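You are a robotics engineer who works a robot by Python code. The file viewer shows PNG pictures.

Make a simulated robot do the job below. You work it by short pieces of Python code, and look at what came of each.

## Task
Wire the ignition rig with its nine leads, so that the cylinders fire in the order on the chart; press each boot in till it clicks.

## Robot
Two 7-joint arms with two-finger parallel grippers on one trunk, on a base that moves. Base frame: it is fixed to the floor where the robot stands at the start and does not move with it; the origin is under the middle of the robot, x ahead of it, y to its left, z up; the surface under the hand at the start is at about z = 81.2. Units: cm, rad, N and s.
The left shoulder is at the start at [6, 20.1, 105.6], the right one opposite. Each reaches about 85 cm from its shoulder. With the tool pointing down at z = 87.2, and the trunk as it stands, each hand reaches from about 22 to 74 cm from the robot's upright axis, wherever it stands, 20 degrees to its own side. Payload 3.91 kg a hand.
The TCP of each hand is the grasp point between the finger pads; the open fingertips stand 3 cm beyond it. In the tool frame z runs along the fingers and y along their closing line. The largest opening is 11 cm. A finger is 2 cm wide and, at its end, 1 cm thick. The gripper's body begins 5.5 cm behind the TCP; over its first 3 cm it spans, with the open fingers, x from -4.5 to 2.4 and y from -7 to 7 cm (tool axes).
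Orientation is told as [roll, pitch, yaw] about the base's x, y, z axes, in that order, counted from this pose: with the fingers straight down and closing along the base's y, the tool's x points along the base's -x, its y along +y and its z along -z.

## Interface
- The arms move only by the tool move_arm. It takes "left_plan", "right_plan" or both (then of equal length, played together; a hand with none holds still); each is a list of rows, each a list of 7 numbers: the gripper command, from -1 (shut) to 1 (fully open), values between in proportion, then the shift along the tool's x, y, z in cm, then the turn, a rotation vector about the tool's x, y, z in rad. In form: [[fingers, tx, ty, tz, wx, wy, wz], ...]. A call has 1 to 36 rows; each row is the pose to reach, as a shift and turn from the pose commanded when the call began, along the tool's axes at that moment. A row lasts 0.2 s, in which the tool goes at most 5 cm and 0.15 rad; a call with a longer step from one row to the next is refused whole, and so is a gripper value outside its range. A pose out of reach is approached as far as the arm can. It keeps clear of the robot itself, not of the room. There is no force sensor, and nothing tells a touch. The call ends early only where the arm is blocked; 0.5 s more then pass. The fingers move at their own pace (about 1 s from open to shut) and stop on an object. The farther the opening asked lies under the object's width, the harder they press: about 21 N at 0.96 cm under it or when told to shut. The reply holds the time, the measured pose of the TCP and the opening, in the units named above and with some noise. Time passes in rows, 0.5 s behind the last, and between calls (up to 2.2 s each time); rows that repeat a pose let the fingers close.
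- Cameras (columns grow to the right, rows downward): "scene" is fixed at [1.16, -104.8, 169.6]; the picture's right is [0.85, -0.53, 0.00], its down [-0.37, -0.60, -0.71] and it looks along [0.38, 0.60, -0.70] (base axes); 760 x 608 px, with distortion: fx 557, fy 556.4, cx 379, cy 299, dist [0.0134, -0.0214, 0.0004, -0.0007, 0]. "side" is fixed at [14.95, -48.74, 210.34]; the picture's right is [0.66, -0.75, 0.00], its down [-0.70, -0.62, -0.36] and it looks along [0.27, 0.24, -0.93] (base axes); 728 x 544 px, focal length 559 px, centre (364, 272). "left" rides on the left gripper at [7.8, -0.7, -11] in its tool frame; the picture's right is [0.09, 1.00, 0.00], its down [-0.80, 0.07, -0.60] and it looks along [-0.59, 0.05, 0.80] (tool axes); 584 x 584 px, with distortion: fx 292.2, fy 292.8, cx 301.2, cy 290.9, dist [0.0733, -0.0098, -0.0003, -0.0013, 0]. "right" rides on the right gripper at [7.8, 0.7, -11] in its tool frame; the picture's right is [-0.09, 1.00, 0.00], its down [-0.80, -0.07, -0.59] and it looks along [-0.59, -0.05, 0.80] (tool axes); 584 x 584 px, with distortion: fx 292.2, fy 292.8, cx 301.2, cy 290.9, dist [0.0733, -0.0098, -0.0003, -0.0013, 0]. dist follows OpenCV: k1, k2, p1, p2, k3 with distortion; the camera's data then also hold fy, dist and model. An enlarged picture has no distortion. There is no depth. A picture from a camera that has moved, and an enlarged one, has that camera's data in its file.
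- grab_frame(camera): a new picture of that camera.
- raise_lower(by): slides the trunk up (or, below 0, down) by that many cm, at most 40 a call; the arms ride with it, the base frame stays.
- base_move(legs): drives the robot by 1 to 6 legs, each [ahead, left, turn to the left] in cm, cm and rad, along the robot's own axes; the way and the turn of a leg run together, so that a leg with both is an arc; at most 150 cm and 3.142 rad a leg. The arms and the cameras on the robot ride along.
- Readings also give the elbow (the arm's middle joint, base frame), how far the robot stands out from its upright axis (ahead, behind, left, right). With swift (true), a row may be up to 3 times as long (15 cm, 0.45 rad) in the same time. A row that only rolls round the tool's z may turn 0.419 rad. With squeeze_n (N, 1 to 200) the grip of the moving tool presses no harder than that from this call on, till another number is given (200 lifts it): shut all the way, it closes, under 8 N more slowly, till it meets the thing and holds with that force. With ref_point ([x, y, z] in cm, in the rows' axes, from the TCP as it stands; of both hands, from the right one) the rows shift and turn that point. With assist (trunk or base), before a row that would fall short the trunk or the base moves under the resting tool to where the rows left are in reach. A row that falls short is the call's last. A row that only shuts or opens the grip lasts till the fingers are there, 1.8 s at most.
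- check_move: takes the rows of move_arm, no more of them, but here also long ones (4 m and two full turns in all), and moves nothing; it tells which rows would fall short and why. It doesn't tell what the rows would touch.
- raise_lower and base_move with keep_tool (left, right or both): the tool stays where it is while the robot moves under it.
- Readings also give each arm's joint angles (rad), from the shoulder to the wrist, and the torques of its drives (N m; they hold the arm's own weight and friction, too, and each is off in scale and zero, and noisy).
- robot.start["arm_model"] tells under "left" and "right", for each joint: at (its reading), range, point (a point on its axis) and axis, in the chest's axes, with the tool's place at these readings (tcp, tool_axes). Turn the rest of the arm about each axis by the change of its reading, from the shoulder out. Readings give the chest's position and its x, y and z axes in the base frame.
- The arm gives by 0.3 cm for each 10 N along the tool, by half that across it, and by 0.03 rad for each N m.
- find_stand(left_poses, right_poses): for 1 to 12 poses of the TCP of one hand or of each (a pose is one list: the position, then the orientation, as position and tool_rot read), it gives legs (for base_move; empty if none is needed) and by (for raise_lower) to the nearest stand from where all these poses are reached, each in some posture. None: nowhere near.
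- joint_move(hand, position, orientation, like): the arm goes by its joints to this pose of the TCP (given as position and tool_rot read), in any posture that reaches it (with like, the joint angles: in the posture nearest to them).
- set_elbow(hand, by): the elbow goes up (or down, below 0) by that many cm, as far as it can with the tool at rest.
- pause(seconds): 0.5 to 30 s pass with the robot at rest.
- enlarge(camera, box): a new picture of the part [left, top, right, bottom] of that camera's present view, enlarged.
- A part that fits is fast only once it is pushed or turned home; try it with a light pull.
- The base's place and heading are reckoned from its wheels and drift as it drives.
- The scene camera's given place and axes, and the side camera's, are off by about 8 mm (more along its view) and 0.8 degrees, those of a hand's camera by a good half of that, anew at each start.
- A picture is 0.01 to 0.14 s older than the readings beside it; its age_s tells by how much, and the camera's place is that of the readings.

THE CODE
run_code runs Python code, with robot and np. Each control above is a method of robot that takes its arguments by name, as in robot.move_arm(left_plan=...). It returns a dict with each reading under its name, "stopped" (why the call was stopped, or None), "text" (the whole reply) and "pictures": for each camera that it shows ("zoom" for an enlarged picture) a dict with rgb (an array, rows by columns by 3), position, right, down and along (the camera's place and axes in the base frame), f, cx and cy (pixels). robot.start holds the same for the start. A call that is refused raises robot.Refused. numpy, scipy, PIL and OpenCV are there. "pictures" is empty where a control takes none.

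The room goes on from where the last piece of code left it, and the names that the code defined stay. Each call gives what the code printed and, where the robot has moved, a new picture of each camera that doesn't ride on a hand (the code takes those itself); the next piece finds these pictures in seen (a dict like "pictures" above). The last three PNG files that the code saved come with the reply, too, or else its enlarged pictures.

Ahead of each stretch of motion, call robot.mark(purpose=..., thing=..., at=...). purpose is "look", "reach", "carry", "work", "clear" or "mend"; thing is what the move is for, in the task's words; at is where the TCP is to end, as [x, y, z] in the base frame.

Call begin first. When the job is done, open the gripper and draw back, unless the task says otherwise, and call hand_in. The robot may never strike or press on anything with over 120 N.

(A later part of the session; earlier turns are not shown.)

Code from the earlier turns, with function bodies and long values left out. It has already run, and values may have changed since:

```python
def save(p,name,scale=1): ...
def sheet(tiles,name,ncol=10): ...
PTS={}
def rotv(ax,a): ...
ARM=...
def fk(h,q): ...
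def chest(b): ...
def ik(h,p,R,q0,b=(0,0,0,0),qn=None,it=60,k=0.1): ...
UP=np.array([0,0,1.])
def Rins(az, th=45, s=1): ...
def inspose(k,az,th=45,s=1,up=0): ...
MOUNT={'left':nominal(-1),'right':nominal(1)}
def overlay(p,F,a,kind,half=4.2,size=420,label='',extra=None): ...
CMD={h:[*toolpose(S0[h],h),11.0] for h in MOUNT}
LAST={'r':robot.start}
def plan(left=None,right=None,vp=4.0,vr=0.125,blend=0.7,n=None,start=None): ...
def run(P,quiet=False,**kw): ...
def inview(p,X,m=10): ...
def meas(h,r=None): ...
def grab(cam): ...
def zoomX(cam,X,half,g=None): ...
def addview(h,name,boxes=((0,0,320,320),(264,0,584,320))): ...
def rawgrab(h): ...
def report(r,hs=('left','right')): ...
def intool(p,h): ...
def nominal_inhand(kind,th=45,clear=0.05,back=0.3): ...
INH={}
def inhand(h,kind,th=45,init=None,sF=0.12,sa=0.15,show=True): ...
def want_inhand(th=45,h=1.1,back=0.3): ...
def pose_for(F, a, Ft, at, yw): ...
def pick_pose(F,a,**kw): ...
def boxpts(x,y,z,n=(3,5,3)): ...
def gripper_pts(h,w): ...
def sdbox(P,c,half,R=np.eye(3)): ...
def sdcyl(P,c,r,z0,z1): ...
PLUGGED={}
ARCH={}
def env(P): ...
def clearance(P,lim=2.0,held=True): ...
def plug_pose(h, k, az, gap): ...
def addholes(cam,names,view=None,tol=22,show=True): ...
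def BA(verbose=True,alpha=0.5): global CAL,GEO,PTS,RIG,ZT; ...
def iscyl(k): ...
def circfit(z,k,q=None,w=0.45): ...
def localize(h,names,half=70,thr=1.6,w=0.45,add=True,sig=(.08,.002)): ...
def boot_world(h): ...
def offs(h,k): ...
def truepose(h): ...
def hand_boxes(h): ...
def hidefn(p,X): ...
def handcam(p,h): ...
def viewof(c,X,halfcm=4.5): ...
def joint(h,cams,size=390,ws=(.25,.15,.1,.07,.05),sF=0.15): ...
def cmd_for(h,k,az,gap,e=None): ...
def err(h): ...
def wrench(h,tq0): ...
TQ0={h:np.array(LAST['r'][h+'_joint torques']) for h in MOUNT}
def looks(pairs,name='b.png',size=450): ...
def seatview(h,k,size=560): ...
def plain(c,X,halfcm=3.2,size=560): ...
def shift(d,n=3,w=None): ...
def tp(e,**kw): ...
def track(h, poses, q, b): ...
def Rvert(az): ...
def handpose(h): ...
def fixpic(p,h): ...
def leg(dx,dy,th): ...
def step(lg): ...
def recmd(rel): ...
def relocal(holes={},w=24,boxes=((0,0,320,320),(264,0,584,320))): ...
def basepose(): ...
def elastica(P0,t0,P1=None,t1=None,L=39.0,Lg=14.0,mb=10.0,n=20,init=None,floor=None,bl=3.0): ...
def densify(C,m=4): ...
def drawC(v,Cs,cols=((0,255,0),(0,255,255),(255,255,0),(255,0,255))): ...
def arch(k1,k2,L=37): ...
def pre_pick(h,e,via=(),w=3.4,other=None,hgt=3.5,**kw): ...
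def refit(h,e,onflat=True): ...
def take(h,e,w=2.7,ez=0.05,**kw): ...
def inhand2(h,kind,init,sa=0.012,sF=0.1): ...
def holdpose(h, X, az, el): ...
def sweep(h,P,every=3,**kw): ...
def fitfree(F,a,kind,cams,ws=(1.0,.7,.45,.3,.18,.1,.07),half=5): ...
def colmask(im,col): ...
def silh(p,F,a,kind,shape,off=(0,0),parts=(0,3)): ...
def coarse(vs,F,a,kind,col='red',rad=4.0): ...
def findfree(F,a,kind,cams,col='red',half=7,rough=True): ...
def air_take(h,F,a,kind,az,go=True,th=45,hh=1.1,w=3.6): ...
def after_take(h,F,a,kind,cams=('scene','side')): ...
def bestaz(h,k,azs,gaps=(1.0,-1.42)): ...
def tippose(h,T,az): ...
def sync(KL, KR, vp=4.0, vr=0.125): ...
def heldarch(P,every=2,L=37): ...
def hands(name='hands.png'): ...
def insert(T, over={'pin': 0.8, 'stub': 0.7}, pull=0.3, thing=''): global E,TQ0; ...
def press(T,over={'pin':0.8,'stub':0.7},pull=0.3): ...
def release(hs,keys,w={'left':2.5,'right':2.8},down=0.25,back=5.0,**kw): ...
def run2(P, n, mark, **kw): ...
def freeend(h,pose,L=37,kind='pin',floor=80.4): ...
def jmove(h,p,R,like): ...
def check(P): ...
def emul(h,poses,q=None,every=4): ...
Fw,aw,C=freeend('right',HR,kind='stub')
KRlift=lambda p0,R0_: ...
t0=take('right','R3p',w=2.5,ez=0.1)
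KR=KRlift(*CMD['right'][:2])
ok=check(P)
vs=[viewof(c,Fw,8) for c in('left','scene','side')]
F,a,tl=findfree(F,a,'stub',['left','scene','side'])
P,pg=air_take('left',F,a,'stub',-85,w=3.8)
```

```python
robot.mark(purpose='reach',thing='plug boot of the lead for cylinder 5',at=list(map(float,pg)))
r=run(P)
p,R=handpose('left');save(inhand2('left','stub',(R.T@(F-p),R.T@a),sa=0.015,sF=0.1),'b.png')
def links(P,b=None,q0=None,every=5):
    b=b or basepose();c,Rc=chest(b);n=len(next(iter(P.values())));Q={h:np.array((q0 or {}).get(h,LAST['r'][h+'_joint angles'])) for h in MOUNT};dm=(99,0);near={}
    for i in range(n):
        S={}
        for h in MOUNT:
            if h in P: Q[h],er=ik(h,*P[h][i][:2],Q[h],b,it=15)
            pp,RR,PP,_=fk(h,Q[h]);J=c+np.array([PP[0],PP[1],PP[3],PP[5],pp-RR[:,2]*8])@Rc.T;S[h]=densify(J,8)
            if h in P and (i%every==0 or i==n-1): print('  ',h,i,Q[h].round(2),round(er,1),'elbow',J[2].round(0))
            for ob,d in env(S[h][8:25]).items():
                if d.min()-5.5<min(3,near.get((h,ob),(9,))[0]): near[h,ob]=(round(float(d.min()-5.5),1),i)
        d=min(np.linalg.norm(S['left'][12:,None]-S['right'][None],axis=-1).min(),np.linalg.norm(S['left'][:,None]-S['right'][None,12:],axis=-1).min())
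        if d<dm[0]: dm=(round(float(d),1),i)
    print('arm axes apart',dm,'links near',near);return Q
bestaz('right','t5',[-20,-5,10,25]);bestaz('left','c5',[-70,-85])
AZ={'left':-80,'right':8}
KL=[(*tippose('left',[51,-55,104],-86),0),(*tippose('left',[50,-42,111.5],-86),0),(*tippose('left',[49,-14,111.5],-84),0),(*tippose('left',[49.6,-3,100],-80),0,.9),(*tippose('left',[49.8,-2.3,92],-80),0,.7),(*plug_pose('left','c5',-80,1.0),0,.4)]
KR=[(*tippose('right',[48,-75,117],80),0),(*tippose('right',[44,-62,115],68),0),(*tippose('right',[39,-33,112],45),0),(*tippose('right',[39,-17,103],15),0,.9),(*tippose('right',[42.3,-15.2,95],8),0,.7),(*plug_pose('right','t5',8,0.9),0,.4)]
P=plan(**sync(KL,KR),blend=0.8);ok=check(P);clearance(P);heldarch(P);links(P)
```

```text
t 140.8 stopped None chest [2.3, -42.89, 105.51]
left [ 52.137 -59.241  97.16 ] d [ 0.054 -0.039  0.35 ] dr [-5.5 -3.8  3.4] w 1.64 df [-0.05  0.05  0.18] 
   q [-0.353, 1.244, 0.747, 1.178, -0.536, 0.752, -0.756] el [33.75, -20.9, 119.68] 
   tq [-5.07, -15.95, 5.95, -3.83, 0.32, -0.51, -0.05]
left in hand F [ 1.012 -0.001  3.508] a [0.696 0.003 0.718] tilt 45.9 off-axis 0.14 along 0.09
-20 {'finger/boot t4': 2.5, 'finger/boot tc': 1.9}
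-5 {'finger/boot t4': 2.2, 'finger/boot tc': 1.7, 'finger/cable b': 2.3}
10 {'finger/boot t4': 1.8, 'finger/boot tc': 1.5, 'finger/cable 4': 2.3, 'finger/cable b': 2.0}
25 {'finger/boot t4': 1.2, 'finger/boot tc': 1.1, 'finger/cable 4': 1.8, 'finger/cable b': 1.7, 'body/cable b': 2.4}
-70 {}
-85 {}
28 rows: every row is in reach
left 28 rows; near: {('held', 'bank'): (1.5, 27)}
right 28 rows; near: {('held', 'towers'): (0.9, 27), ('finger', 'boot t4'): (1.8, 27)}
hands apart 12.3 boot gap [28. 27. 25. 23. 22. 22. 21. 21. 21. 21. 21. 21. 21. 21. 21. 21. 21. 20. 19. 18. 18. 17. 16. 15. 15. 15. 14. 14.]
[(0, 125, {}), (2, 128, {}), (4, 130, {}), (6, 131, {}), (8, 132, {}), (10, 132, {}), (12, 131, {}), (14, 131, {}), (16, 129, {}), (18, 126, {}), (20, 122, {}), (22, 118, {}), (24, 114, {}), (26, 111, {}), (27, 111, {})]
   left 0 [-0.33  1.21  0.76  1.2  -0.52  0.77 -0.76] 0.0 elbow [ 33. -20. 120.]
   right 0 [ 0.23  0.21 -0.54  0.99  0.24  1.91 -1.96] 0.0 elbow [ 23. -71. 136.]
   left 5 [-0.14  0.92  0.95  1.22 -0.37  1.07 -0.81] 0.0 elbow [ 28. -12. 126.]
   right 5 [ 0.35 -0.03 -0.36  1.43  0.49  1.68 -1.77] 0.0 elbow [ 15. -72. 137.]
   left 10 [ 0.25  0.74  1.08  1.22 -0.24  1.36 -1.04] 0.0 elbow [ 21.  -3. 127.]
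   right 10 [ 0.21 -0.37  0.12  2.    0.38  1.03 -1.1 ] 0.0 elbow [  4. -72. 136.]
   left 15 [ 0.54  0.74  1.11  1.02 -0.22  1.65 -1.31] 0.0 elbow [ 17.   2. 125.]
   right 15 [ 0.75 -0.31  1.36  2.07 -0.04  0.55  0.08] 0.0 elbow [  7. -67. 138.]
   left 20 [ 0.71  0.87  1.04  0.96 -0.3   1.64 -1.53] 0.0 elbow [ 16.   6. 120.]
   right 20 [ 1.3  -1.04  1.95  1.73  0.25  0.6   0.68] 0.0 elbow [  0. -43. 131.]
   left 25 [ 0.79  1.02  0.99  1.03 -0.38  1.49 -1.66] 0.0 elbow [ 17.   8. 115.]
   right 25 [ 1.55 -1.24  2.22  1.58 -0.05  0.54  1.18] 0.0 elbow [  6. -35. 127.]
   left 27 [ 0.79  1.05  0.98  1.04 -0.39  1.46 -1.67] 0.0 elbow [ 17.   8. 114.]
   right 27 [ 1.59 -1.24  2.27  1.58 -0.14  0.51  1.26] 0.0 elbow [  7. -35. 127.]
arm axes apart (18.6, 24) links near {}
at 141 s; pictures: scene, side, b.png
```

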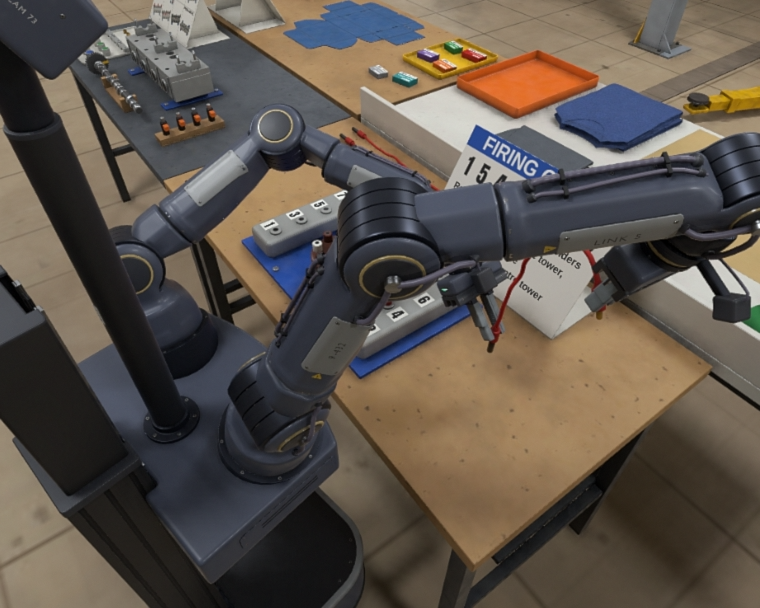

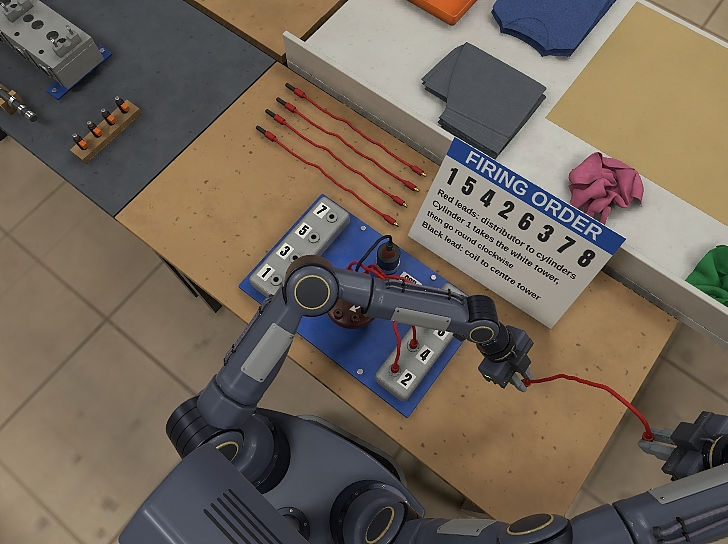

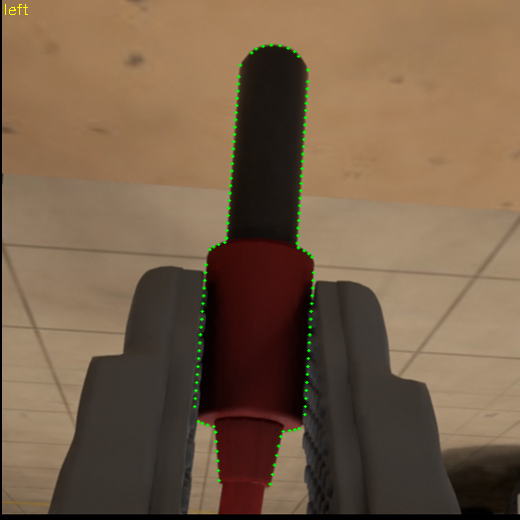

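```python
KL=[(*tippose('left',[52,-55,104],-86),0),(*tippose('left',[53,-42,111.5],-86),0),(*tippose('left',[52,-14,111.5],-80),0),(*tippose('left',[50,-3,104],-80),0,.9),(*tippose('left',[49.8,-2.3,93],-80),0,.7),(*plug_pose('left','c5',-80,1.0),0,.4)]
KR=[(*tippose('right',[54,-75,113],90),0),(*tippose('right',[55,-62,110],92),0),(*tippose('right',[52,-33,111.5],80),0),(*tippose('right',[42,-16,109],35),0,.9),(*tippose('right',[42,-15.0,96],10),0,.7),(*plug_pose('right','t5',10,0.9),0,.4)]
AZ['right']=10
P=plan(**sync(KL,KR),blend=0.8);ok=check(P);clearance(P);heldarch(P);links(P,every=4)
```

```text
32 rows: every row is in reach
left 32 rows; near: {('held', 'bank'): (1.5, 31)}
right 32 rows; near: {('held', 'towers'): (0.9, 31), ('finger', 'boot t4'): (1.8, 31)}
hands apart 12.3 boot gap [28. 26. 23. 22. 21. 20. 20. 20. 20. 20. 20. 20. 20. 19. 19. 19. 18. 17. 17. 16. 16. 16. 15. 15. 15. 15. 15. 15. 15. 14. 14. 14.]
[(0, 125, {}), (2, 126, {}), (4, 128, {}), (6, 129, {}), (8, 130, {}), (10, 131, {}), (12, 131, {}), (14, 131, {}), (16, 131, {}), (18, 130, {}), (20, 128, {}), (22, 127, {}), (24, 122, {}), (26, 118, {}), (28, 114, {}), (30, 111, {}), (31, 111, {})]
   left 0 [-0.34  1.22  0.76  1.19 -0.52  0.78 -0.76] 0.0 elbow [ 33. -20. 120.]
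   right 0 [ 0.24  0.24 -0.53  0.97  0.25  1.91 -1.98] 0.0 elbow [ 24. -71. 136.]
   left 4 [-0.22  1.01  0.91  1.15 -0.4   1.04 -0.81] 0.0 elbow [ 30. -14. 125.]
   right 4 [ 0.58  0.35 -0.15  1.02  0.49  1.89 -1.96] 0.0 elbow [ 27. -75. 133.]
   left 8 [ 0.02  0.85  1.01  1.08 -0.31  1.32 -0.95] 0.0 elbow [ 26.  -8. 126.]
   right 8 [ 0.4   0.27  0.    1.35  0.45  1.53 -1.78] 0.0 elbow [ 24. -73. 135.]
   left 12 [ 0.32  0.77  1.06  1.05 -0.25  1.49 -1.13] 0.0 elbow [ 21.  -1. 126.]
   right 12 [ 0.11  0.21  0.12  1.58  0.41  1.13 -1.4 ] 0.0 elbow [ 23. -71. 136.]
   left 16 [ 0.5   0.78  1.05  0.9  -0.25  1.67 -1.31] 0.0 elbow [ 19.   2. 124.]
   right 16 [-0.27  0.27  0.15  1.68  0.17  0.71 -0.78] 0.0 elbow [ 24. -67. 137.]
   left 20 [ 0.6   0.82  1.    0.87 -0.24  1.71 -1.47] 0.0 elbow [ 18.   4. 122.]
   right 20 [-1.04  0.41 -0.28  1.74 -0.52  0.51  0.52] 0.0 elbow [ 20. -59. 138.]
   left 24 [ 0.69  0.88  0.94  0.92 -0.25  1.64 -1.6 ] 0.0 elbow [ 17.   6. 120.]
   right 24 [-1.39  0.75 -0.54  1.65 -0.66  0.61  1.22] 0.0 elbow [ 14. -47. 136.]
   left 28 [ 0.75  0.97  0.91  1.02 -0.3   1.5  -1.68] 0.0 elbow [ 17.   7. 117.]
   right 28 [-1.44  1.05 -0.62  1.6  -0.6   0.61  1.54] 0.0 elbow [ 11. -39. 131.]
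   left 31 [ 0.77  1.01  0.89  1.04 -0.32  1.45 -1.71] 0.0 elbow [ 17.   8. 115.]
   right 31 [-1.42  1.12 -0.64  1.6  -0.61  0.54  1.59] 0.0 elbow [ 12. -37. 130.]
arm axes apart (19.8, 28) links near {}
at 141 s; pictures: scene, side
```

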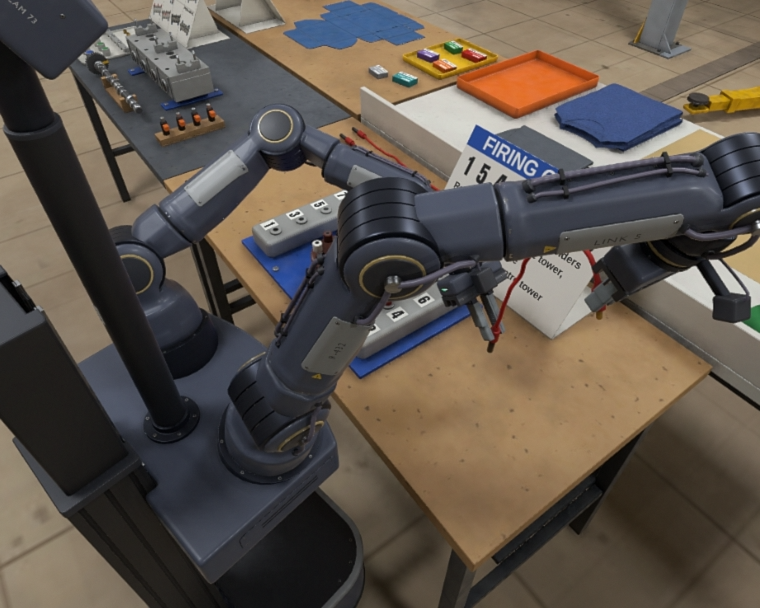

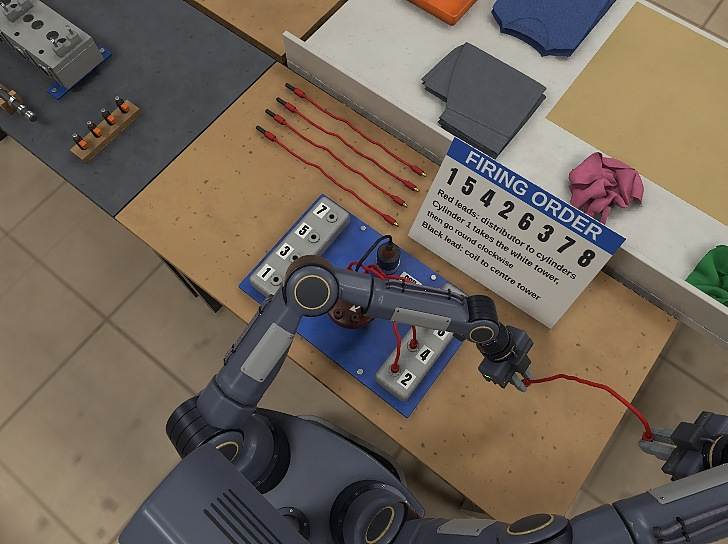

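```python
robot.mark(purpose='carry',thing='red lead for cylinder 5',at=list(map(float,KR[-1][0])))
r=run(P);hands()
assert r['stopped'] is None
tl=localize('left',['c5','c3','c7','c1'],add=False)+localize('right',['t5','t1','t8','t3','c7','c5'],add=False)
b=joint('left',['scene','side','right'])+joint('right',['left','scene','side'])
offs('left','c5');offs('right','t5');sheet(tl,'h.png',9);sheet(b,'b.png',4)
```

```text
t 149.2 stopped None chest [2.15, -42.63, 105.55]
left [49.383 -0.899 95.118] d [-0.171 -0.156  0.268] dr [-6.9 -6.3 -0.1] w 1.64 df [0.06 0.18 0.  ] 
   q [0.787, 1.035, 0.963, 1.054, -0.372, 1.449, -1.676] el [16.89, 7.48, 114.96] 
   tq [-4.98, -17.02, 5.85, -2.18, 0.82, 0.17, -0.01]
right [ 41.677 -15.6    96.125] d [-0.012 -0.068  0.047] dr [-4.  -2.3 -2.7] w 1.46 df [ 0.03  0.   -0.13] 
   q [-1.459, 1.145, -0.714, 1.613, -0.496, 0.497, 1.501] el [10.4, -36.89, 129.32] 
   tq [-2.11, -15.85, -2.96, -4.88, -0.58, -0.05, -0.01]
left localized: shift [ 0.071 -0.019  0.012] rot [ 0.3 -0.6  0.3] res {'c5': 0.007, 'c3': 0.004, 'c7': 0.002}
right localized: shift [ 0.075 -0.016  0.029] rot [ 0.9  0.3 -0.8] res {'t5': 0.007, 't1': 0.061, 't8': 0.007, 't3': 0.08, 'c7': 0.001, 'c5': 0.002}
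left joint: dF [ 0.024 -0.095 -0.045] in hand [0.975 0.007 3.609] [0.698 0.002 0.716] tilt 45.7
right joint: dF [ 0.043  0.021 -0.065] in hand [0.808 0.016 3.705] [ 0.715 -0.     0.699] tilt 44.4
left c5 tip-hole [-0.036 -0.312  1.249] axis [ 0.005 -0.005 -1.   ]
right t5 tip-hole [ 0.106 -0.08   0.916] axis [-0.008 -0.001 -1.   ]
at 149 s; pictures: scene, side, hands.png, h.png, b.png
```

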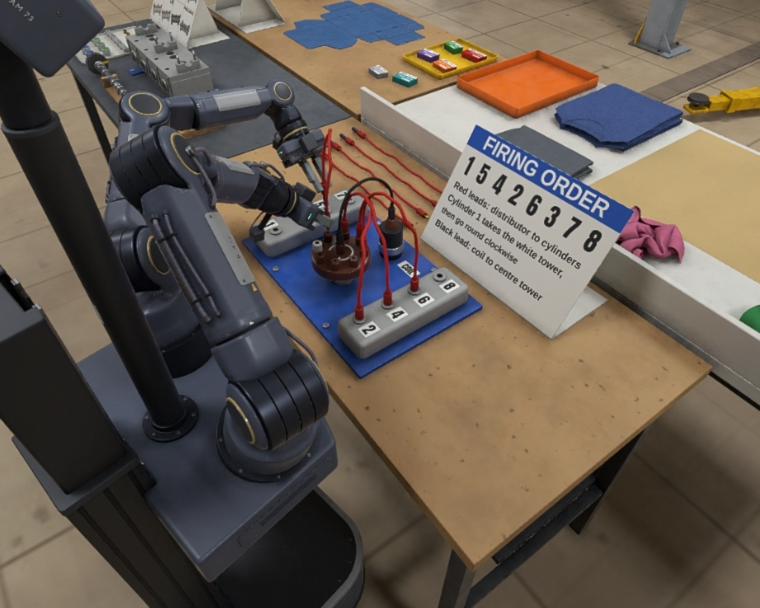

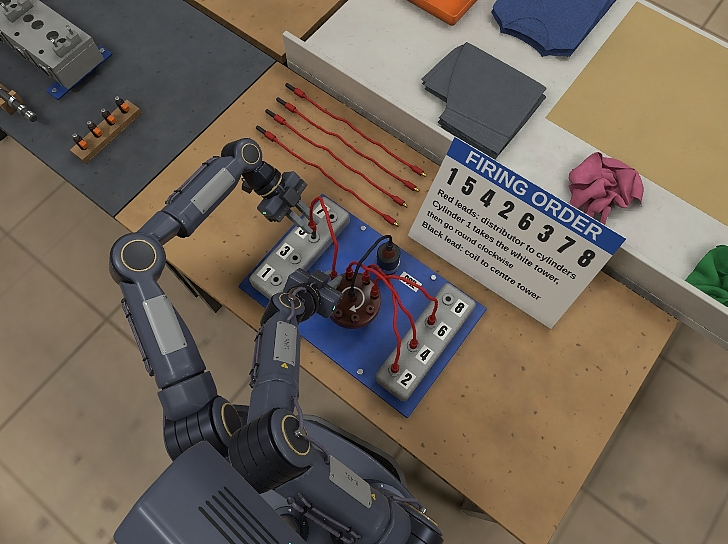

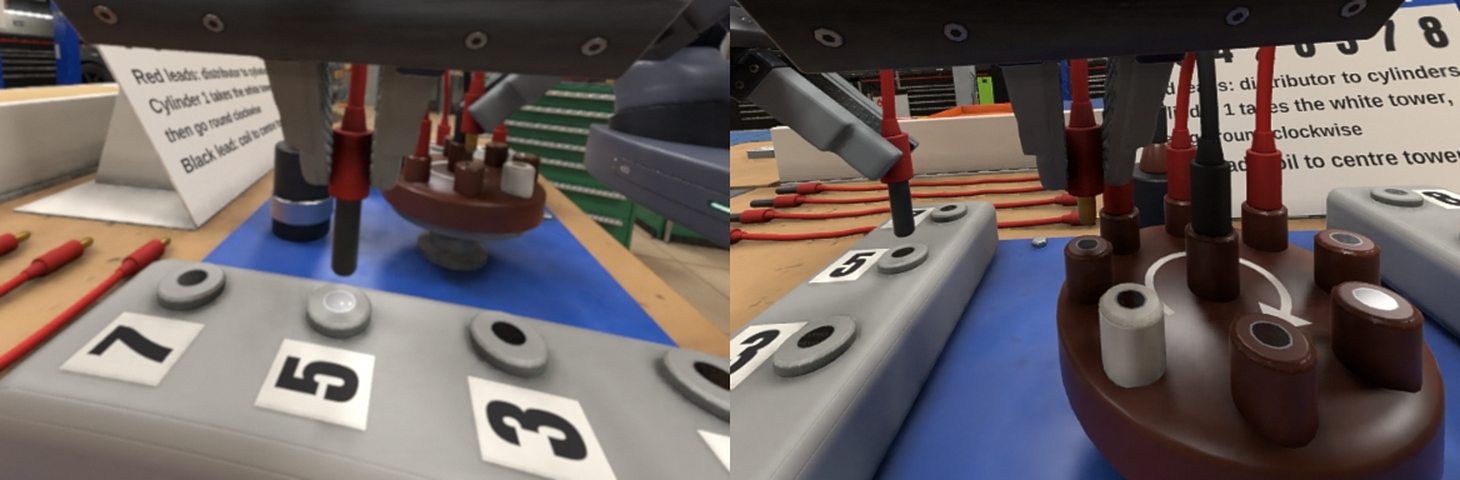

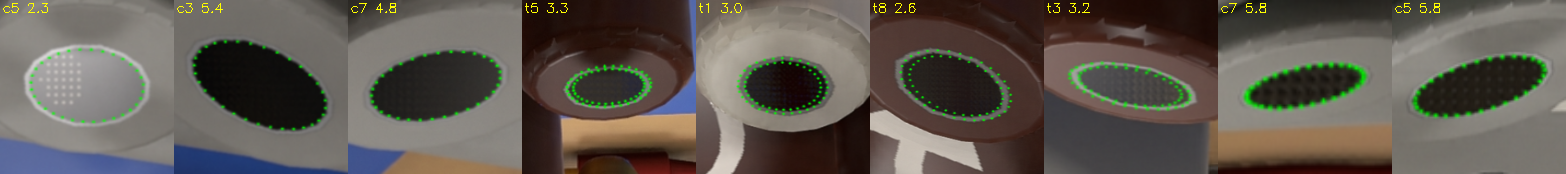

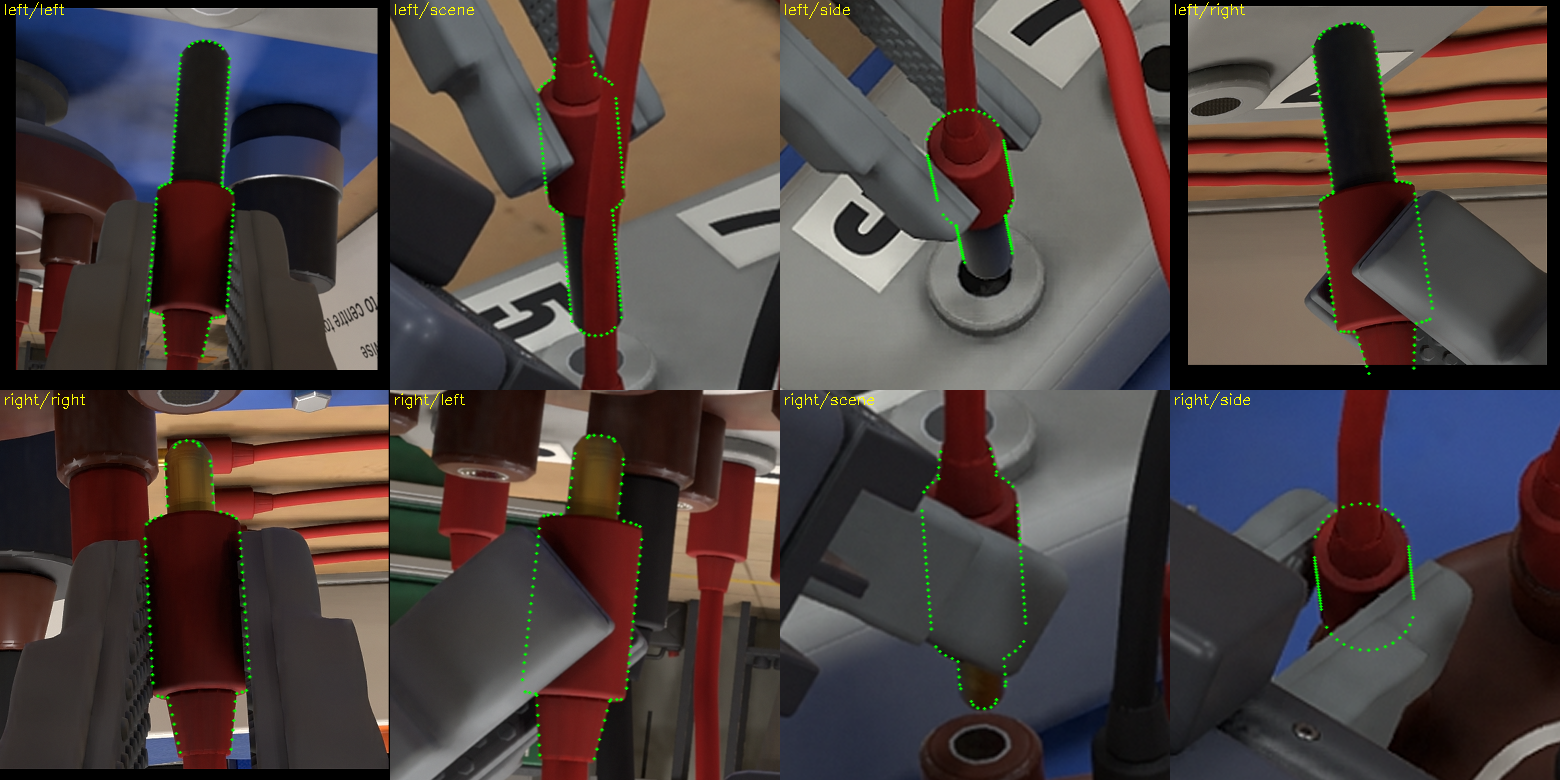

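```python
insert({'left':'c5','right':'t5'},over={'pin':0.8,'stub':0.75},pull=0.25,thing='boots of the lead for cylinder 5')
```

```text
left c5 tip-hole [-0.063 -0.005 -1.338] axis [-0.002 -0.001 -1.   ]
right t5 tip-hole [-0.025 -0.019 -0.712] axis [ 0.004  0.002 -1.   ]
entered {'left': array([-1.607, -0.007,  2.421]), 'right': array([ 1.458, -1.123,  3.803])}
left c5 tip-hole [ 0.002  0.008 -3.638] axis [ 0.001 -0.003 -1.   ]
right t5 tip-hole [-0.003  0.085 -1.478] axis [ 0.014  0.008 -1.   ]
pressed {'left': array([-3.291,  1.453, 16.134]), 'right': array([ 2.803, -1.305, 18.778])}
left c5 tip-hole [-0.012  0.011 -3.641] axis [-0.003  0.001 -1.   ]
right t5 tip-hole [-0.078  0.04  -1.406] axis [-0.004  0.002 -1.   ]
pulled {'left': array([-1.988, -1.714, -3.365]), 'right': array([ 2.848,  0.704, -7.733])}
at 153 s; pictures: scene, side, b.png
```

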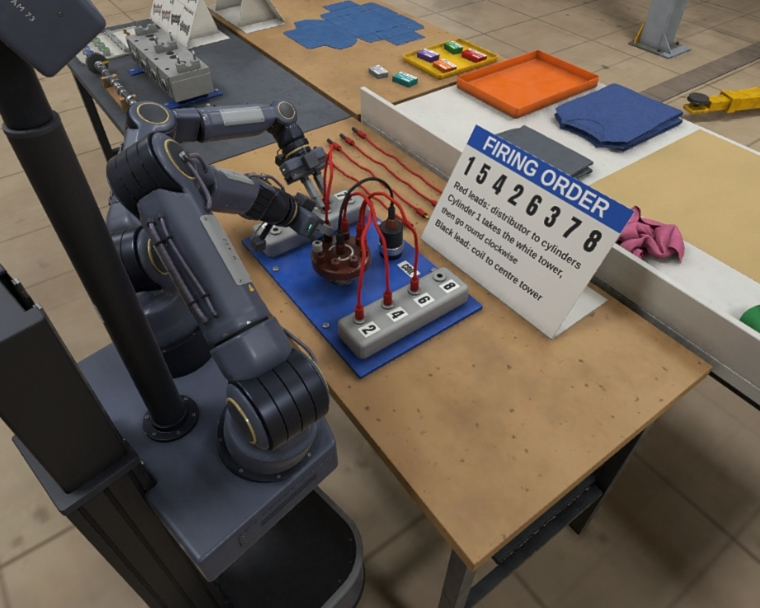

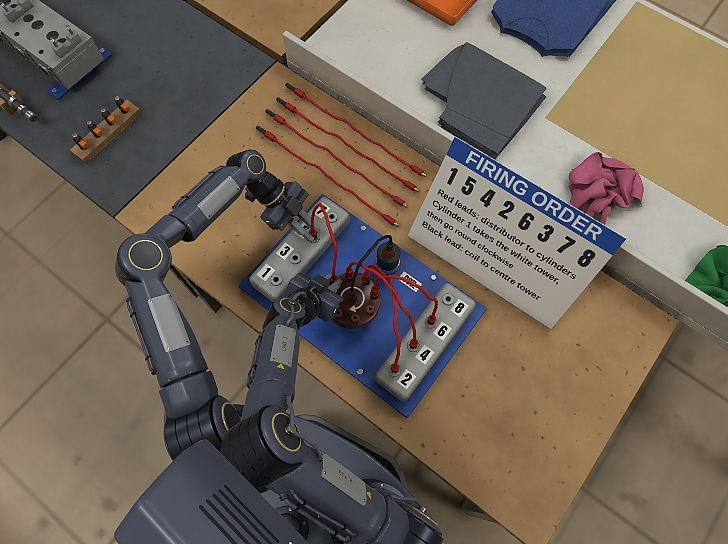

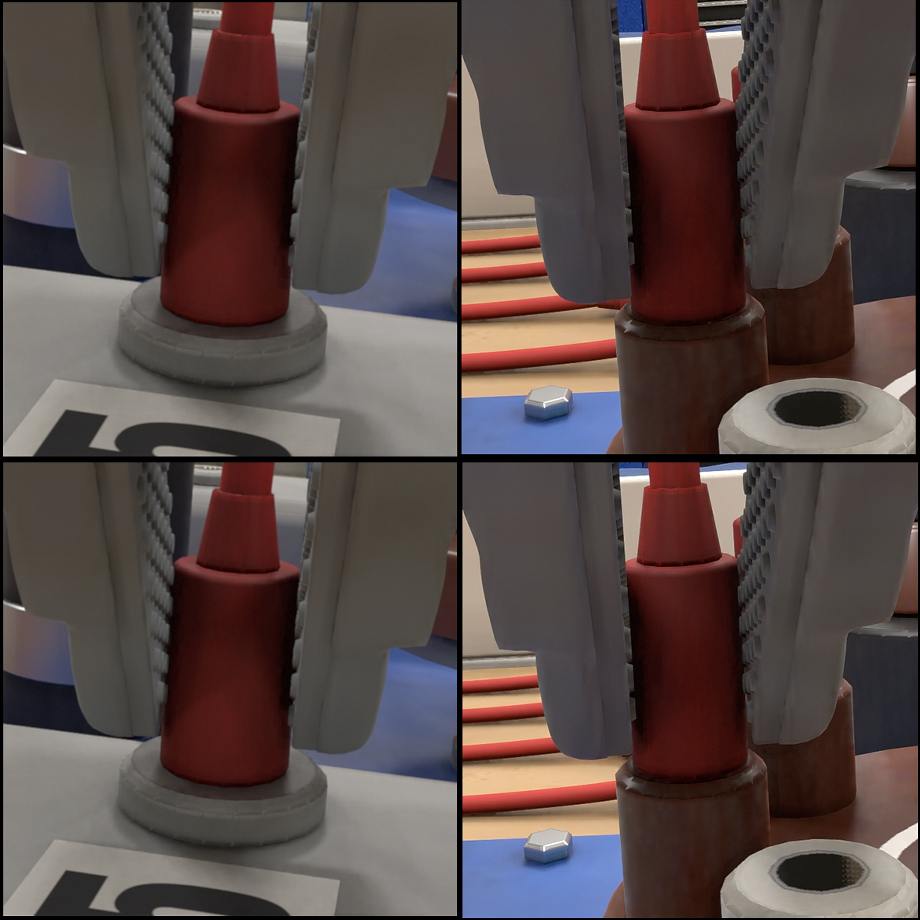

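```python
run(shift({'left':UP*0.17},n=2),quiet=True);offs('left','c5');print(wrench('left',TQ0['left']));save(plain('left',PTS['c5']+UP,size=460),'b.png')
PLUGGED.update(t5=1,c5=1);ARCH['5']=arch('t5','c5')
sv=(dict(INH),dict(PLUGGED),dict(ARCH))
INH['right']=(*want_inhand(h=0.95),'pin');INH['left']=(*want_inhand(h=0.95),'pin')
print('t3');bestaz('right','t3',[-30,-15,0,15,30])
PLUGGED.update(t3=1,c3=1);ARCH['3']=arch('t3','c3')+[-0.5,0,0]
print('t7');bestaz('right','t7',[-15,0,15,30])
PLUGGED.update(t7=1,c7=1);ARCH['7']=arch('t7','c7')
print('t1');bestaz('right','t1',[-30,-15,0,15,30])
PLUGGED.update(t1=1,c1=1);ARCH['1']=arch('t1','c1')
print('t8');bestaz('left','t8',[-30,-15,0,15])
INH['right']=(*want_inhand(h=0.95),'stub');print('c8');bestaz('right','c8',[40,55,70,85])
INH.clear();INH.update(sv[0]);PLUGGED.clear();PLUGGED.update(sv[1]);ARCH.clear();ARCH.update(sv[2])
for b in [(6,5,-0.35,0),(3,10,-0.55,0),(0,12,-0.7,0),(4,3,-0.55,0)]:
    print('stand',b,'chest corners',[(np.array([b[0],b[1],0])+rotv(UP,b[2])@v)[:2].round(0) for v in ([13,23,0],[17.5,0,0],[13,-23,0])])
    ch={'left':[('v',(np.array([60,30,100.]),Rvert(-90))),('L2s',tp('L2s')),('L4s',tp('L4s')),('L4s lean',tp('L4s',lean=-10)),('L4s 35',tp('L4s',th=35,lean=-10)),('hold',(np.array([48,30,122.]),Rins(-110,70))),('c3',inspose('c3',-85)),('c7',inspose('c7',-85)),('c1',inspose('c1',-85)),('v',(np.array([55,5,110.]),Rvert(0))),('L1p',tp('L1p')),('v',(np.array([50,5,115.]),Rvert(0))),('t8',inspose('t8',-5))],
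        'right':[('take',(np.array([42,10,100.]),Rins(60,55))),('t3',inspose('t3',-5)),('t7',inspose('t7',10)),('t1',inspose('t1',-10)),('v',(np.array([45,-45,115.]),Rins(50,55))),('c8',inspose('c8',65))]}
    for h in ch:
        res=track(h,[c[1] for c in ch[h]],ARM[h]['at'],b)
        print('  ',h,[(n,round(float(er),1),float(np.minimum(q-ARM[h]['rng'][:,0],ARM[h]['rng'][:,1]-q).min().round(2))) for (n,_),(q,er) in zip(ch[h],res)])
```

```text
left c5 tip-hole [-0.115 -0.024 -3.622] axis [-0.005  0.006 -1.   ]
[-1.538 -0.954 -9.606]
t3
-30 {'finger/boot t6': 0.7, 'finger/boot tc': 0.6, 'finger/cable 6': 1.3, 'finger/cable b': 1.2, 'body/cable b': 1.2}
-15 {'finger/boot t6': 1.2, 'finger/boot tc': 1.2, 'finger/cable 6': 1.7, 'finger/cable b': 1.8, 'body/cable b': 2.5}
0 {'finger/boot t6': 1.8, 'finger/boot tc': 1.5, 'finger/cable 6': 2.3, 'finger/cable b': 2.0}
15 {'finger/boot t6': 2.1, 'finger/boot tc': 1.7, 'finger/cable b': 2.3, 'body/cable 2': 1.1}
30 {'finger/boot t6': 2.3, 'finger/boot tc': 1.8, 'finger/cable b': 2.5, 'body/cable 2': -0.1, 'body/cable 4': 2.2, 'wrist/cable 2': 2.3}
t7
-15 {'finger/boot tc': 1.8, 'finger/boot t3': 2.3, 'finger/cable b': 2.5, 'finger/cable 3': 2.4}
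0 {'finger/boot tc': 2.1, 'finger/boot t3': 1.9, 'finger/cable 3': 2.0}
15 {'finger/boot t3': 1.5, 'finger/cable 3': 1.6}
30 {'finger/boot t3': 0.9, 'finger/cable 3': 1.0}
t1
-30 {'finger/boot t5': 0.7, 'finger/cable 5': 1.3}
-15 {'finger/boot t5': 1.2, 'finger/cable 5': 1.7}
0 {'finger/boot tc': 2.3, 'finger/boot t5': 1.8, 'finger/cable 5': 2.3}
15 {'finger/boot tc': 1.9, 'finger/boot t5': 2.1}
30 {'finger/boot tc': 1.8, 'finger/boot t5': 2.3, 'finger/cable b': 2.5, 'body/cable 7': 2.1}
t8
-30 {'finger/boot t7': 1.5, 'finger/boot t1': 0.2, 'finger/cable 7': 2.0, 'finger/cable 1': 0.8, 'body/cable 1': 2.2}
-15 {'finger/boot t7': 0.9, 'finger/boot t1': 0.4, 'finger/cable 7': 1.5, 'finger/cable 1': 0.9}
0 {'finger/boot t7': 0.6, 'finger/boot t1': 0.6, 'finger/cable 7': 1.1, 'finger/cable 1': 1.2}
15 {'finger/boot t7': 0.6, 'finger/boot t1': 0.7, 'finger/cable 7': 1.2, 'finger/cable 1': 1.3}
c8
40 {'finger/cable 6': 0.6, 'body/cable 6': 0.2, 'finger/boot c6': 0.9, 'body/boot c6': 1.8, 'wrist/cable 6': 2.3}
55 {'finger/cable 6': 2.0, 'body/cable 6': 0.2, 'finger/boot c6': 1.8}
70 {'body/cable 6': 0.8}
85 {}
stand (6, 5, -0.35, 0) chest corners [array([26., 22.]), array([22., -1.]), array([ 10., -21.])]
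   left [('v', 0.0, 0.91), ('L2s', 0.0, 0.82), ('L4s', 0.0, 0.19), ('L4s lean', 0.0, 0.6), ('L4s 35', 0.0, 0.69), ('hold', 0.0, 0.16), ('c3', 0.0, 0.11), ('c7', 0.0, 0.72), ('c1', 0.0, 0.07), ('v', 0.0, 0.65), ('L1p', 0.0, 0.94), ('v', 0.0, 0.5), ('t8', 0.0, 0.74)]
   right [('take', 0.0, 0.71), ('t3', 0.0, 0.28), ('t7', 0.0, 0.21), ('t1', 0.0, 0.1), ('v', 0.0, 0.45), ('c8', 0.0, 0.69)]
stand (3, 10, -0.55, 0) chest corners [array([26., 23.]), array([18.,  1.]), array([  2., -16.])]
   left [('v', 0.0, 0.92), ('L2s', 0.0, 0.82), ('L4s', 0.0, 0.17), ('L4s lean', 0.0, 0.59), ('L4s 35', 0.0, 0.7), ('hold', 0.0, 0.19), ('c3', 0.0, 0.13), ('c7', 0.0, 0.71), ('c1', 0.0, 0.1), ('v', 0.0, 0.64), ('L1p', 0.0, 0.98), ('v', 0.0, 0.5), ('t8', 0.0, 0.78)]
   right [('take', 0.0, 0.88), ('t3', 0.0, 0.58), ('t7', 0.0, 0.52), ('t1', 0.0, 0.34), ('v', 0.0, 0.12), ('c8', 41.9, 0.0)]
stand (0, 12, -0.7, 0) chest corners [array([25., 21.]), array([13.,  1.]), array([ -5., -14.])]
   left [('v', 0.0, 0.92), ('L2s', 0.0, 0.83), ('L4s', 2.5, 0.23), ('L4s lean', 0.0, 0.48), ('L4s 35', 0.0, 0.6), ('hold', 0.0, 0.18), ('c3', 0.0, 0.18), ('c7', 0.0, 0.73), ('c1', 0.0, 0.12), ('v', 0.0, 0.63), ('L1p', 0.0, 1.01), ('v', 0.0, 0.49), ('t8', 0.0, 0.78)]
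   right [('take', 0.0, 1.06), ('t3', 0.0, 0.83), ('t7', 0.0, 0.76), ('t1', 0.0, 0.57), ('v', 38.1, 0.0), ('c8', 66.9, 0.0)]
stand (4, 3, -0.55, 0) chest corners [array([27., 16.]), array([19., -6.]), array([  3., -23.])]
   left [('v', 0.0, 0.93), ('L2s', 0.0, 0.96), ('L4s', 0.0, 0.42), ('L4s lean', 0.0, 0.71), ('L4s 35', 0.0, 0.78), ('hold', 0.0, 0.12), ('c3', 0.0, 0.13), ('c7', 0.0, 0.63), ('c1', 1.5, 0.0), ('v', 0.0, 0.61), ('L1p', 0.0, 1.07), ('v', 0.0, 0.5), ('t8', 0.0, 0.61)]
   right [('take', 0.0, 0.94), ('t3', 0.0, 0.47), ('t7', 0.0, 0.38), ('t1', 0.0, 0.31), ('v', 0.0, 0.45), ('c8', 0.0, 0.38)]
at 154 s; pictures: scene, side, b.png
```

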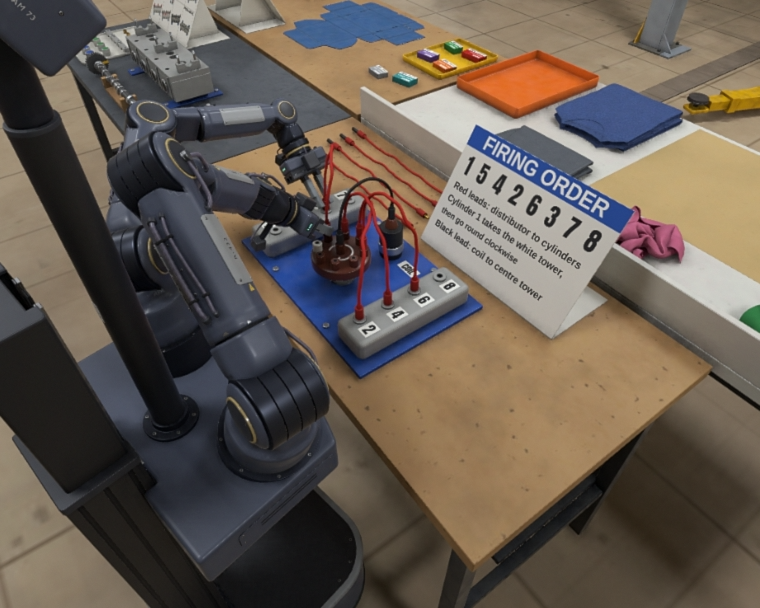

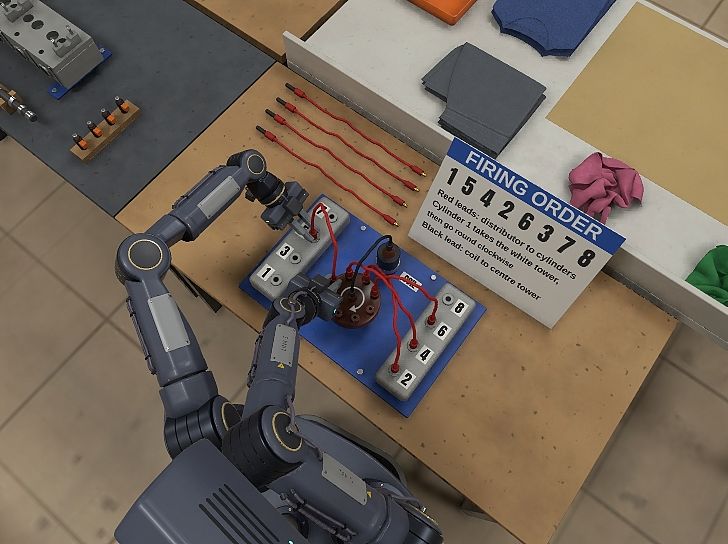

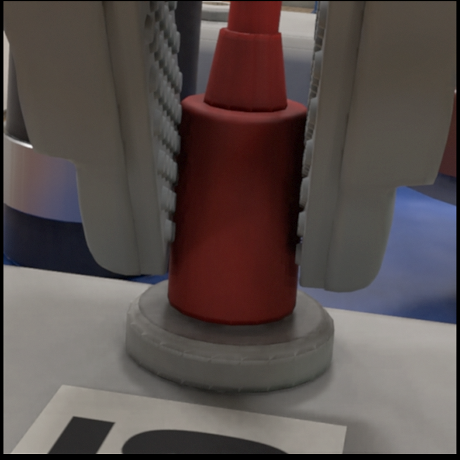

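```python
for b in [(4,2,-0.55,0),(4,0,-0.5,0),(5,1,-0.5,0)]:
    print('stand',b,'chest corners',[(np.array([b[0],b[1],0])+rotv(UP,b[2])@v)[:2].round(0) for v in ([13,23,0],[17.5,0,0],[13,-23,0])])
    ch={'left':[('v',(np.array([60,30,100.]),Rvert(-90))),('L1s',tp('L1s')),('L3s',tp('L3s')),('hold',(np.array([54,40,116.]),Rins(-105,70))),('c1',inspose('c1',-125)),('c3',inspose('c3',-86)),('c7',inspose('c7',-90)),('v',(np.array([60,5,110.]),Rvert(0))),('L4p',tp('L4p')),('L4p lean',tp('L4p',lean=8)),('v',(np.array([50,5,115.]),Rvert(0))),('t8',inspose('t8',0))],
        'right':[('take',(np.array([49,19,95.]),Rins(60,55))),('t1',inspose('t1',5)),('t3',inspose('t3',0)),('t7',inspose('t7',0)),('v',(np.array([45,-40,112.]),Rins(50,55))),('c8',inspose('c8',72))]}
    for h in ch:
        res=track(h,[c[1] for c in ch[h]],ARM[h]['at'],b)
        print('  ',h,[(n,round(float(er),1),float(np.minimum(q-ARM[h]['rng'][:,0],ARM[h]['rng'][:,1]-q).min().round(2)),int(np.minimum(q-ARM[h]['rng'][:,0],ARM[h]['rng'][:,1]-q).argmin()+1)) for (n,_),(q,er) in zip(ch[h],res)])
print(tp('L4p',lean=8)[1][:,2])
```

```text
stand (4, 2, -0.55, 0) chest corners [array([27., 15.]), array([19., -7.]), array([  3., -24.])]
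   left [('v', 0.0, 0.93, 6), ('L1s', 0.0, 1.05, 6), ('L3s', 0.0, 0.79, 6), ('hold', 0.0, 0.16, 6), ('c1', 0.0, 0.34, 4), ('c3', 0.0, 0.18, 7), ('c7', 0.0, 0.65, 7), ('v', 0.0, 0.65, 6), ('L4p', 0.0, 0.23, 4), ('L4p lean', 0.0, 0.56, 4), ('v', 0.0, 0.49, 6), ('t8', 0.0, 0.57, 7)]
   right [('take', 0.0, 0.82, 2), ('t1', 0.0, 0.3, 4), ('t3', 0.0, 0.47, 4), ('t7', 0.0, 0.33, 4), ('v', 0.0, 0.69, 6), ('c8', 4.9, 0.0, 4)]
stand (4, 0, -0.5, 0) chest corners [array([26., 14.]), array([19., -8.]), array([  4., -26.])]
   left [('v', 0.0, 0.91, 6), ('L1s', 0.0, 1.05, 6), ('L3s', 0.0, 0.78, 6), ('hold', 0.0, 0.13, 6), ('c1', 0.0, 0.35, 4), ('c3', 0.0, 0.22, 4), ('c7', 0.0, 0.65, 7), ('v', 0.0, 0.64, 6), ('L4p', 1.2, 0.0, 4), ('L4p lean', 0.0, 0.49, 4), ('v', 0.0, 0.49, 6), ('t8', 0.0, 0.56, 7)]
   right [('take', 0.0, 0.82, 2), ('t1', 0.0, 0.26, 4), ('t3', 0.0, 0.42, 4), ('t7', 0.0, 0.28, 4), ('v', 0.0, 0.74, 6), ('c8', 0.0, 0.46, 4)]
stand (5, 1, -0.5, 0) chest corners [array([27., 15.]), array([20., -7.]), array([  5., -25.])]
   left [('v', 0.0, 0.93, 6), ('L1s', 0.0, 1.04, 6), ('L3s', 0.0, 0.79, 6), ('hold', 0.0, 0.16, 6), ('c1', 0.0, 0.33, 4), ('c3', 0.0, 0.18, 7), ('c7', 0.0, 0.65, 7), ('v', 0.0, 0.65, 6), ('L4p', 0.0, 0.29, 4), ('L4p lean', 0.0, 0.59, 4), ('v', 0.0, 0.49, 6), ('t8', 0.0, 0.56, 7)]
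   right [('take', 0.0, 0.86, 2), ('t1', 0.0, 0.23, 4), ('t3', 0.0, 0.39, 4), ('t7', 0.0, 0.26, 4), ('v', 0.0, 0.73, 6), ('c8', 0.0, 0.5, 4)]
[ 0.144 -0.699 -0.7  ]
at 154 s; pictures: none, as the robot has not moved
```

```python
BN=(4.5,0.5,-0.52,0);BC=basepose();print(BC)
def before(p,R,bn=BN,bc=BC):
    Q=rotv(UP,bc[2]-bn[2]);return Q@(np.array(p,float)-[bn[0],bn[1],0])+[bc[0],bc[1],0],Q@R
pl_,Rl_=before([62,27,104],Rvert(-88));pr_,Rr_=before([40,6,117],Rins(35,60));print(pl_,pr_)
P=release(['left','right'],{'left':[(np.array([42,10,102.]),Rins(-68,65),3.2),(pl_,Rl_,3.3)],'right':[(np.array([32,-17,110.]),Rins(35,52),3.4),(pr_,Rr_,4.0)]},w={'left':2.9,'right':2.6},down=0.3)
check(P);clearance(P,held=False);links(P)
d=rotv(UP,-BC[2])@np.array([BN[0]-BC[0],BN[1]-BC[1],0]);LG=leg(d[0],d[1],BN[2]-BC[2]);print(LG)
def ride(P,LG,BC,n=16):
    out={h:[] for h in P};c=np.array([BC[0],BC[1],0]);th=BC[2]
    for i in range(n):
        c=c+rotv(UP,th+LG[2]/n/2)@np.array([LG[0],LG[1],0])/n;th+=LG[2]/n;Q=rotv(UP,th-BC[2])
        for h in P: p,R,w=P[h][-1];out[h].append([Q@(p-[BC[0],BC[1],0])+c,Q@R,w])
        if i%3==0 or i==n-1: print(c[:2].round(0),round(th,2),[out[h][-1][0].round(0) for h in P],'chest',[(c+rotv(UP,th)@v)[:2].round(0) for v in ([13,23,0],[17.5,0,0],[13,-23,0])])
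    clearance(out,held=False,lim=5)
ride(P,LG,BC)
```

```text
(np.float64(2.0222557585393552), np.float64(-42.2486198965534), np.float64(0.24845356883841926), np.float64(0.04999999999999716))
[ 24.946  16.768 104.   ] [ 23.724 -13.621 117.   ]
16 rows: every row is in reach
left 16 rows; near: {('finger', 'bank'): (0.7, 1), ('finger', 'boot c5'): (-0.3, 0), ('finger', 'cable 5'): (0.7, 0), ('body', 'cable 5'): (1.9, 0)}
right 16 rows; near: {('finger', 'towers'): (0.2, 0), ('finger', 'boot t4'): (1.9, 1), ('finger', 'boot t5'): (-0.2, 0), ('finger', 'cable 5'): (0.8, 0), ('finger', 'boot tc'): (1.6, 1)}
hands apart 10.9 boot gap [15. 15. 16. 17. 20. 21. 23. 25. 27. 27. 28. 28. 29. 30. 30. 31.]
   left 0 [ 0.79  1.11  0.92  1.05 -0.4   1.4  -1.72] 0.0 elbow [ 17.   9. 112.]
   right 0 [-1.48  1.21 -0.73  1.63 -0.49  0.44  1.55] 0.0 elbow [ 10. -35. 128.]
   left 5 [ 0.83  0.99  0.92  1.   -0.4   1.51 -1.71] 0.0 elbow [ 15.   9. 116.]
   right 5 [-1.57  0.94 -0.67  1.73 -0.52  0.55  1.39] 0.0 elbow [  8. -42. 134.]
   left 10 [ 1.04  0.57  0.87  1.26 -0.47  1.42 -1.53] 0.0 elbow [  6.   5. 127.]
   right 10 [-1.37  0.53 -0.3   1.67 -0.4   0.75  0.67] 0.0 elbow [ 15. -54. 139.]
   left 15 [ 1.26  0.29  0.78  1.49 -0.53  1.3  -1.42] 0.0 elbow [  1.  -1. 133.]
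   right 15 [-1.17  0.52 -0.01  1.49 -0.18  0.93  0.09] 0.0 elbow [ 18. -54. 138.]
arm axes apart (18.6, 4) links near {}
[-3.414762326878709, 43.75936256765958, -0.7684535688384193]
[  1. -40.] 0.2 [array([ 27.,  18., 104.]), array([ 24., -12., 117.])] chest [array([  9., -15.]), array([ 18., -36.]), array([ 19., -60.])]
[ -0. -32.] 0.06 [array([ 33.,  22., 104.]), array([ 26.,  -8., 117.])] chest [array([11., -8.]), array([ 17., -31.]), array([ 14., -54.])]
[ -1. -23.] -0.09 [array([ 40.,  25., 104.]), array([ 29.,  -4., 117.])] chest [array([14., -2.]), array([ 16., -25.]), array([ 10., -47.])]
[ -0. -15.] -0.23 [array([ 47.,  27., 104.]), array([ 32.,   0., 117.])] chest [array([18.,  4.]), array([ 17., -19.]), array([  7., -41.])]
[ 2. -7.] -0.38 [array([ 55.,  27., 104.]), array([ 36.,   3., 117.])] chest [array([22.,  9.]), array([ 18., -14.]), array([  5., -33.])]
[5. 1.] -0.52 [array([ 62.,  27., 104.]), array([ 40.,   6., 117.])] chest [array([27., 14.]), array([20., -8.]), array([  4., -26.])]
left 16 rows; near: {}
right 16 rows; near: {}
hands apart 22.1 boot gap [31. 31. 31. 31. 31. 31. 31. 31. 31. 31. 31. 31. 31. 31. 31. 31.]
at 154 s; pictures: scene, side
```

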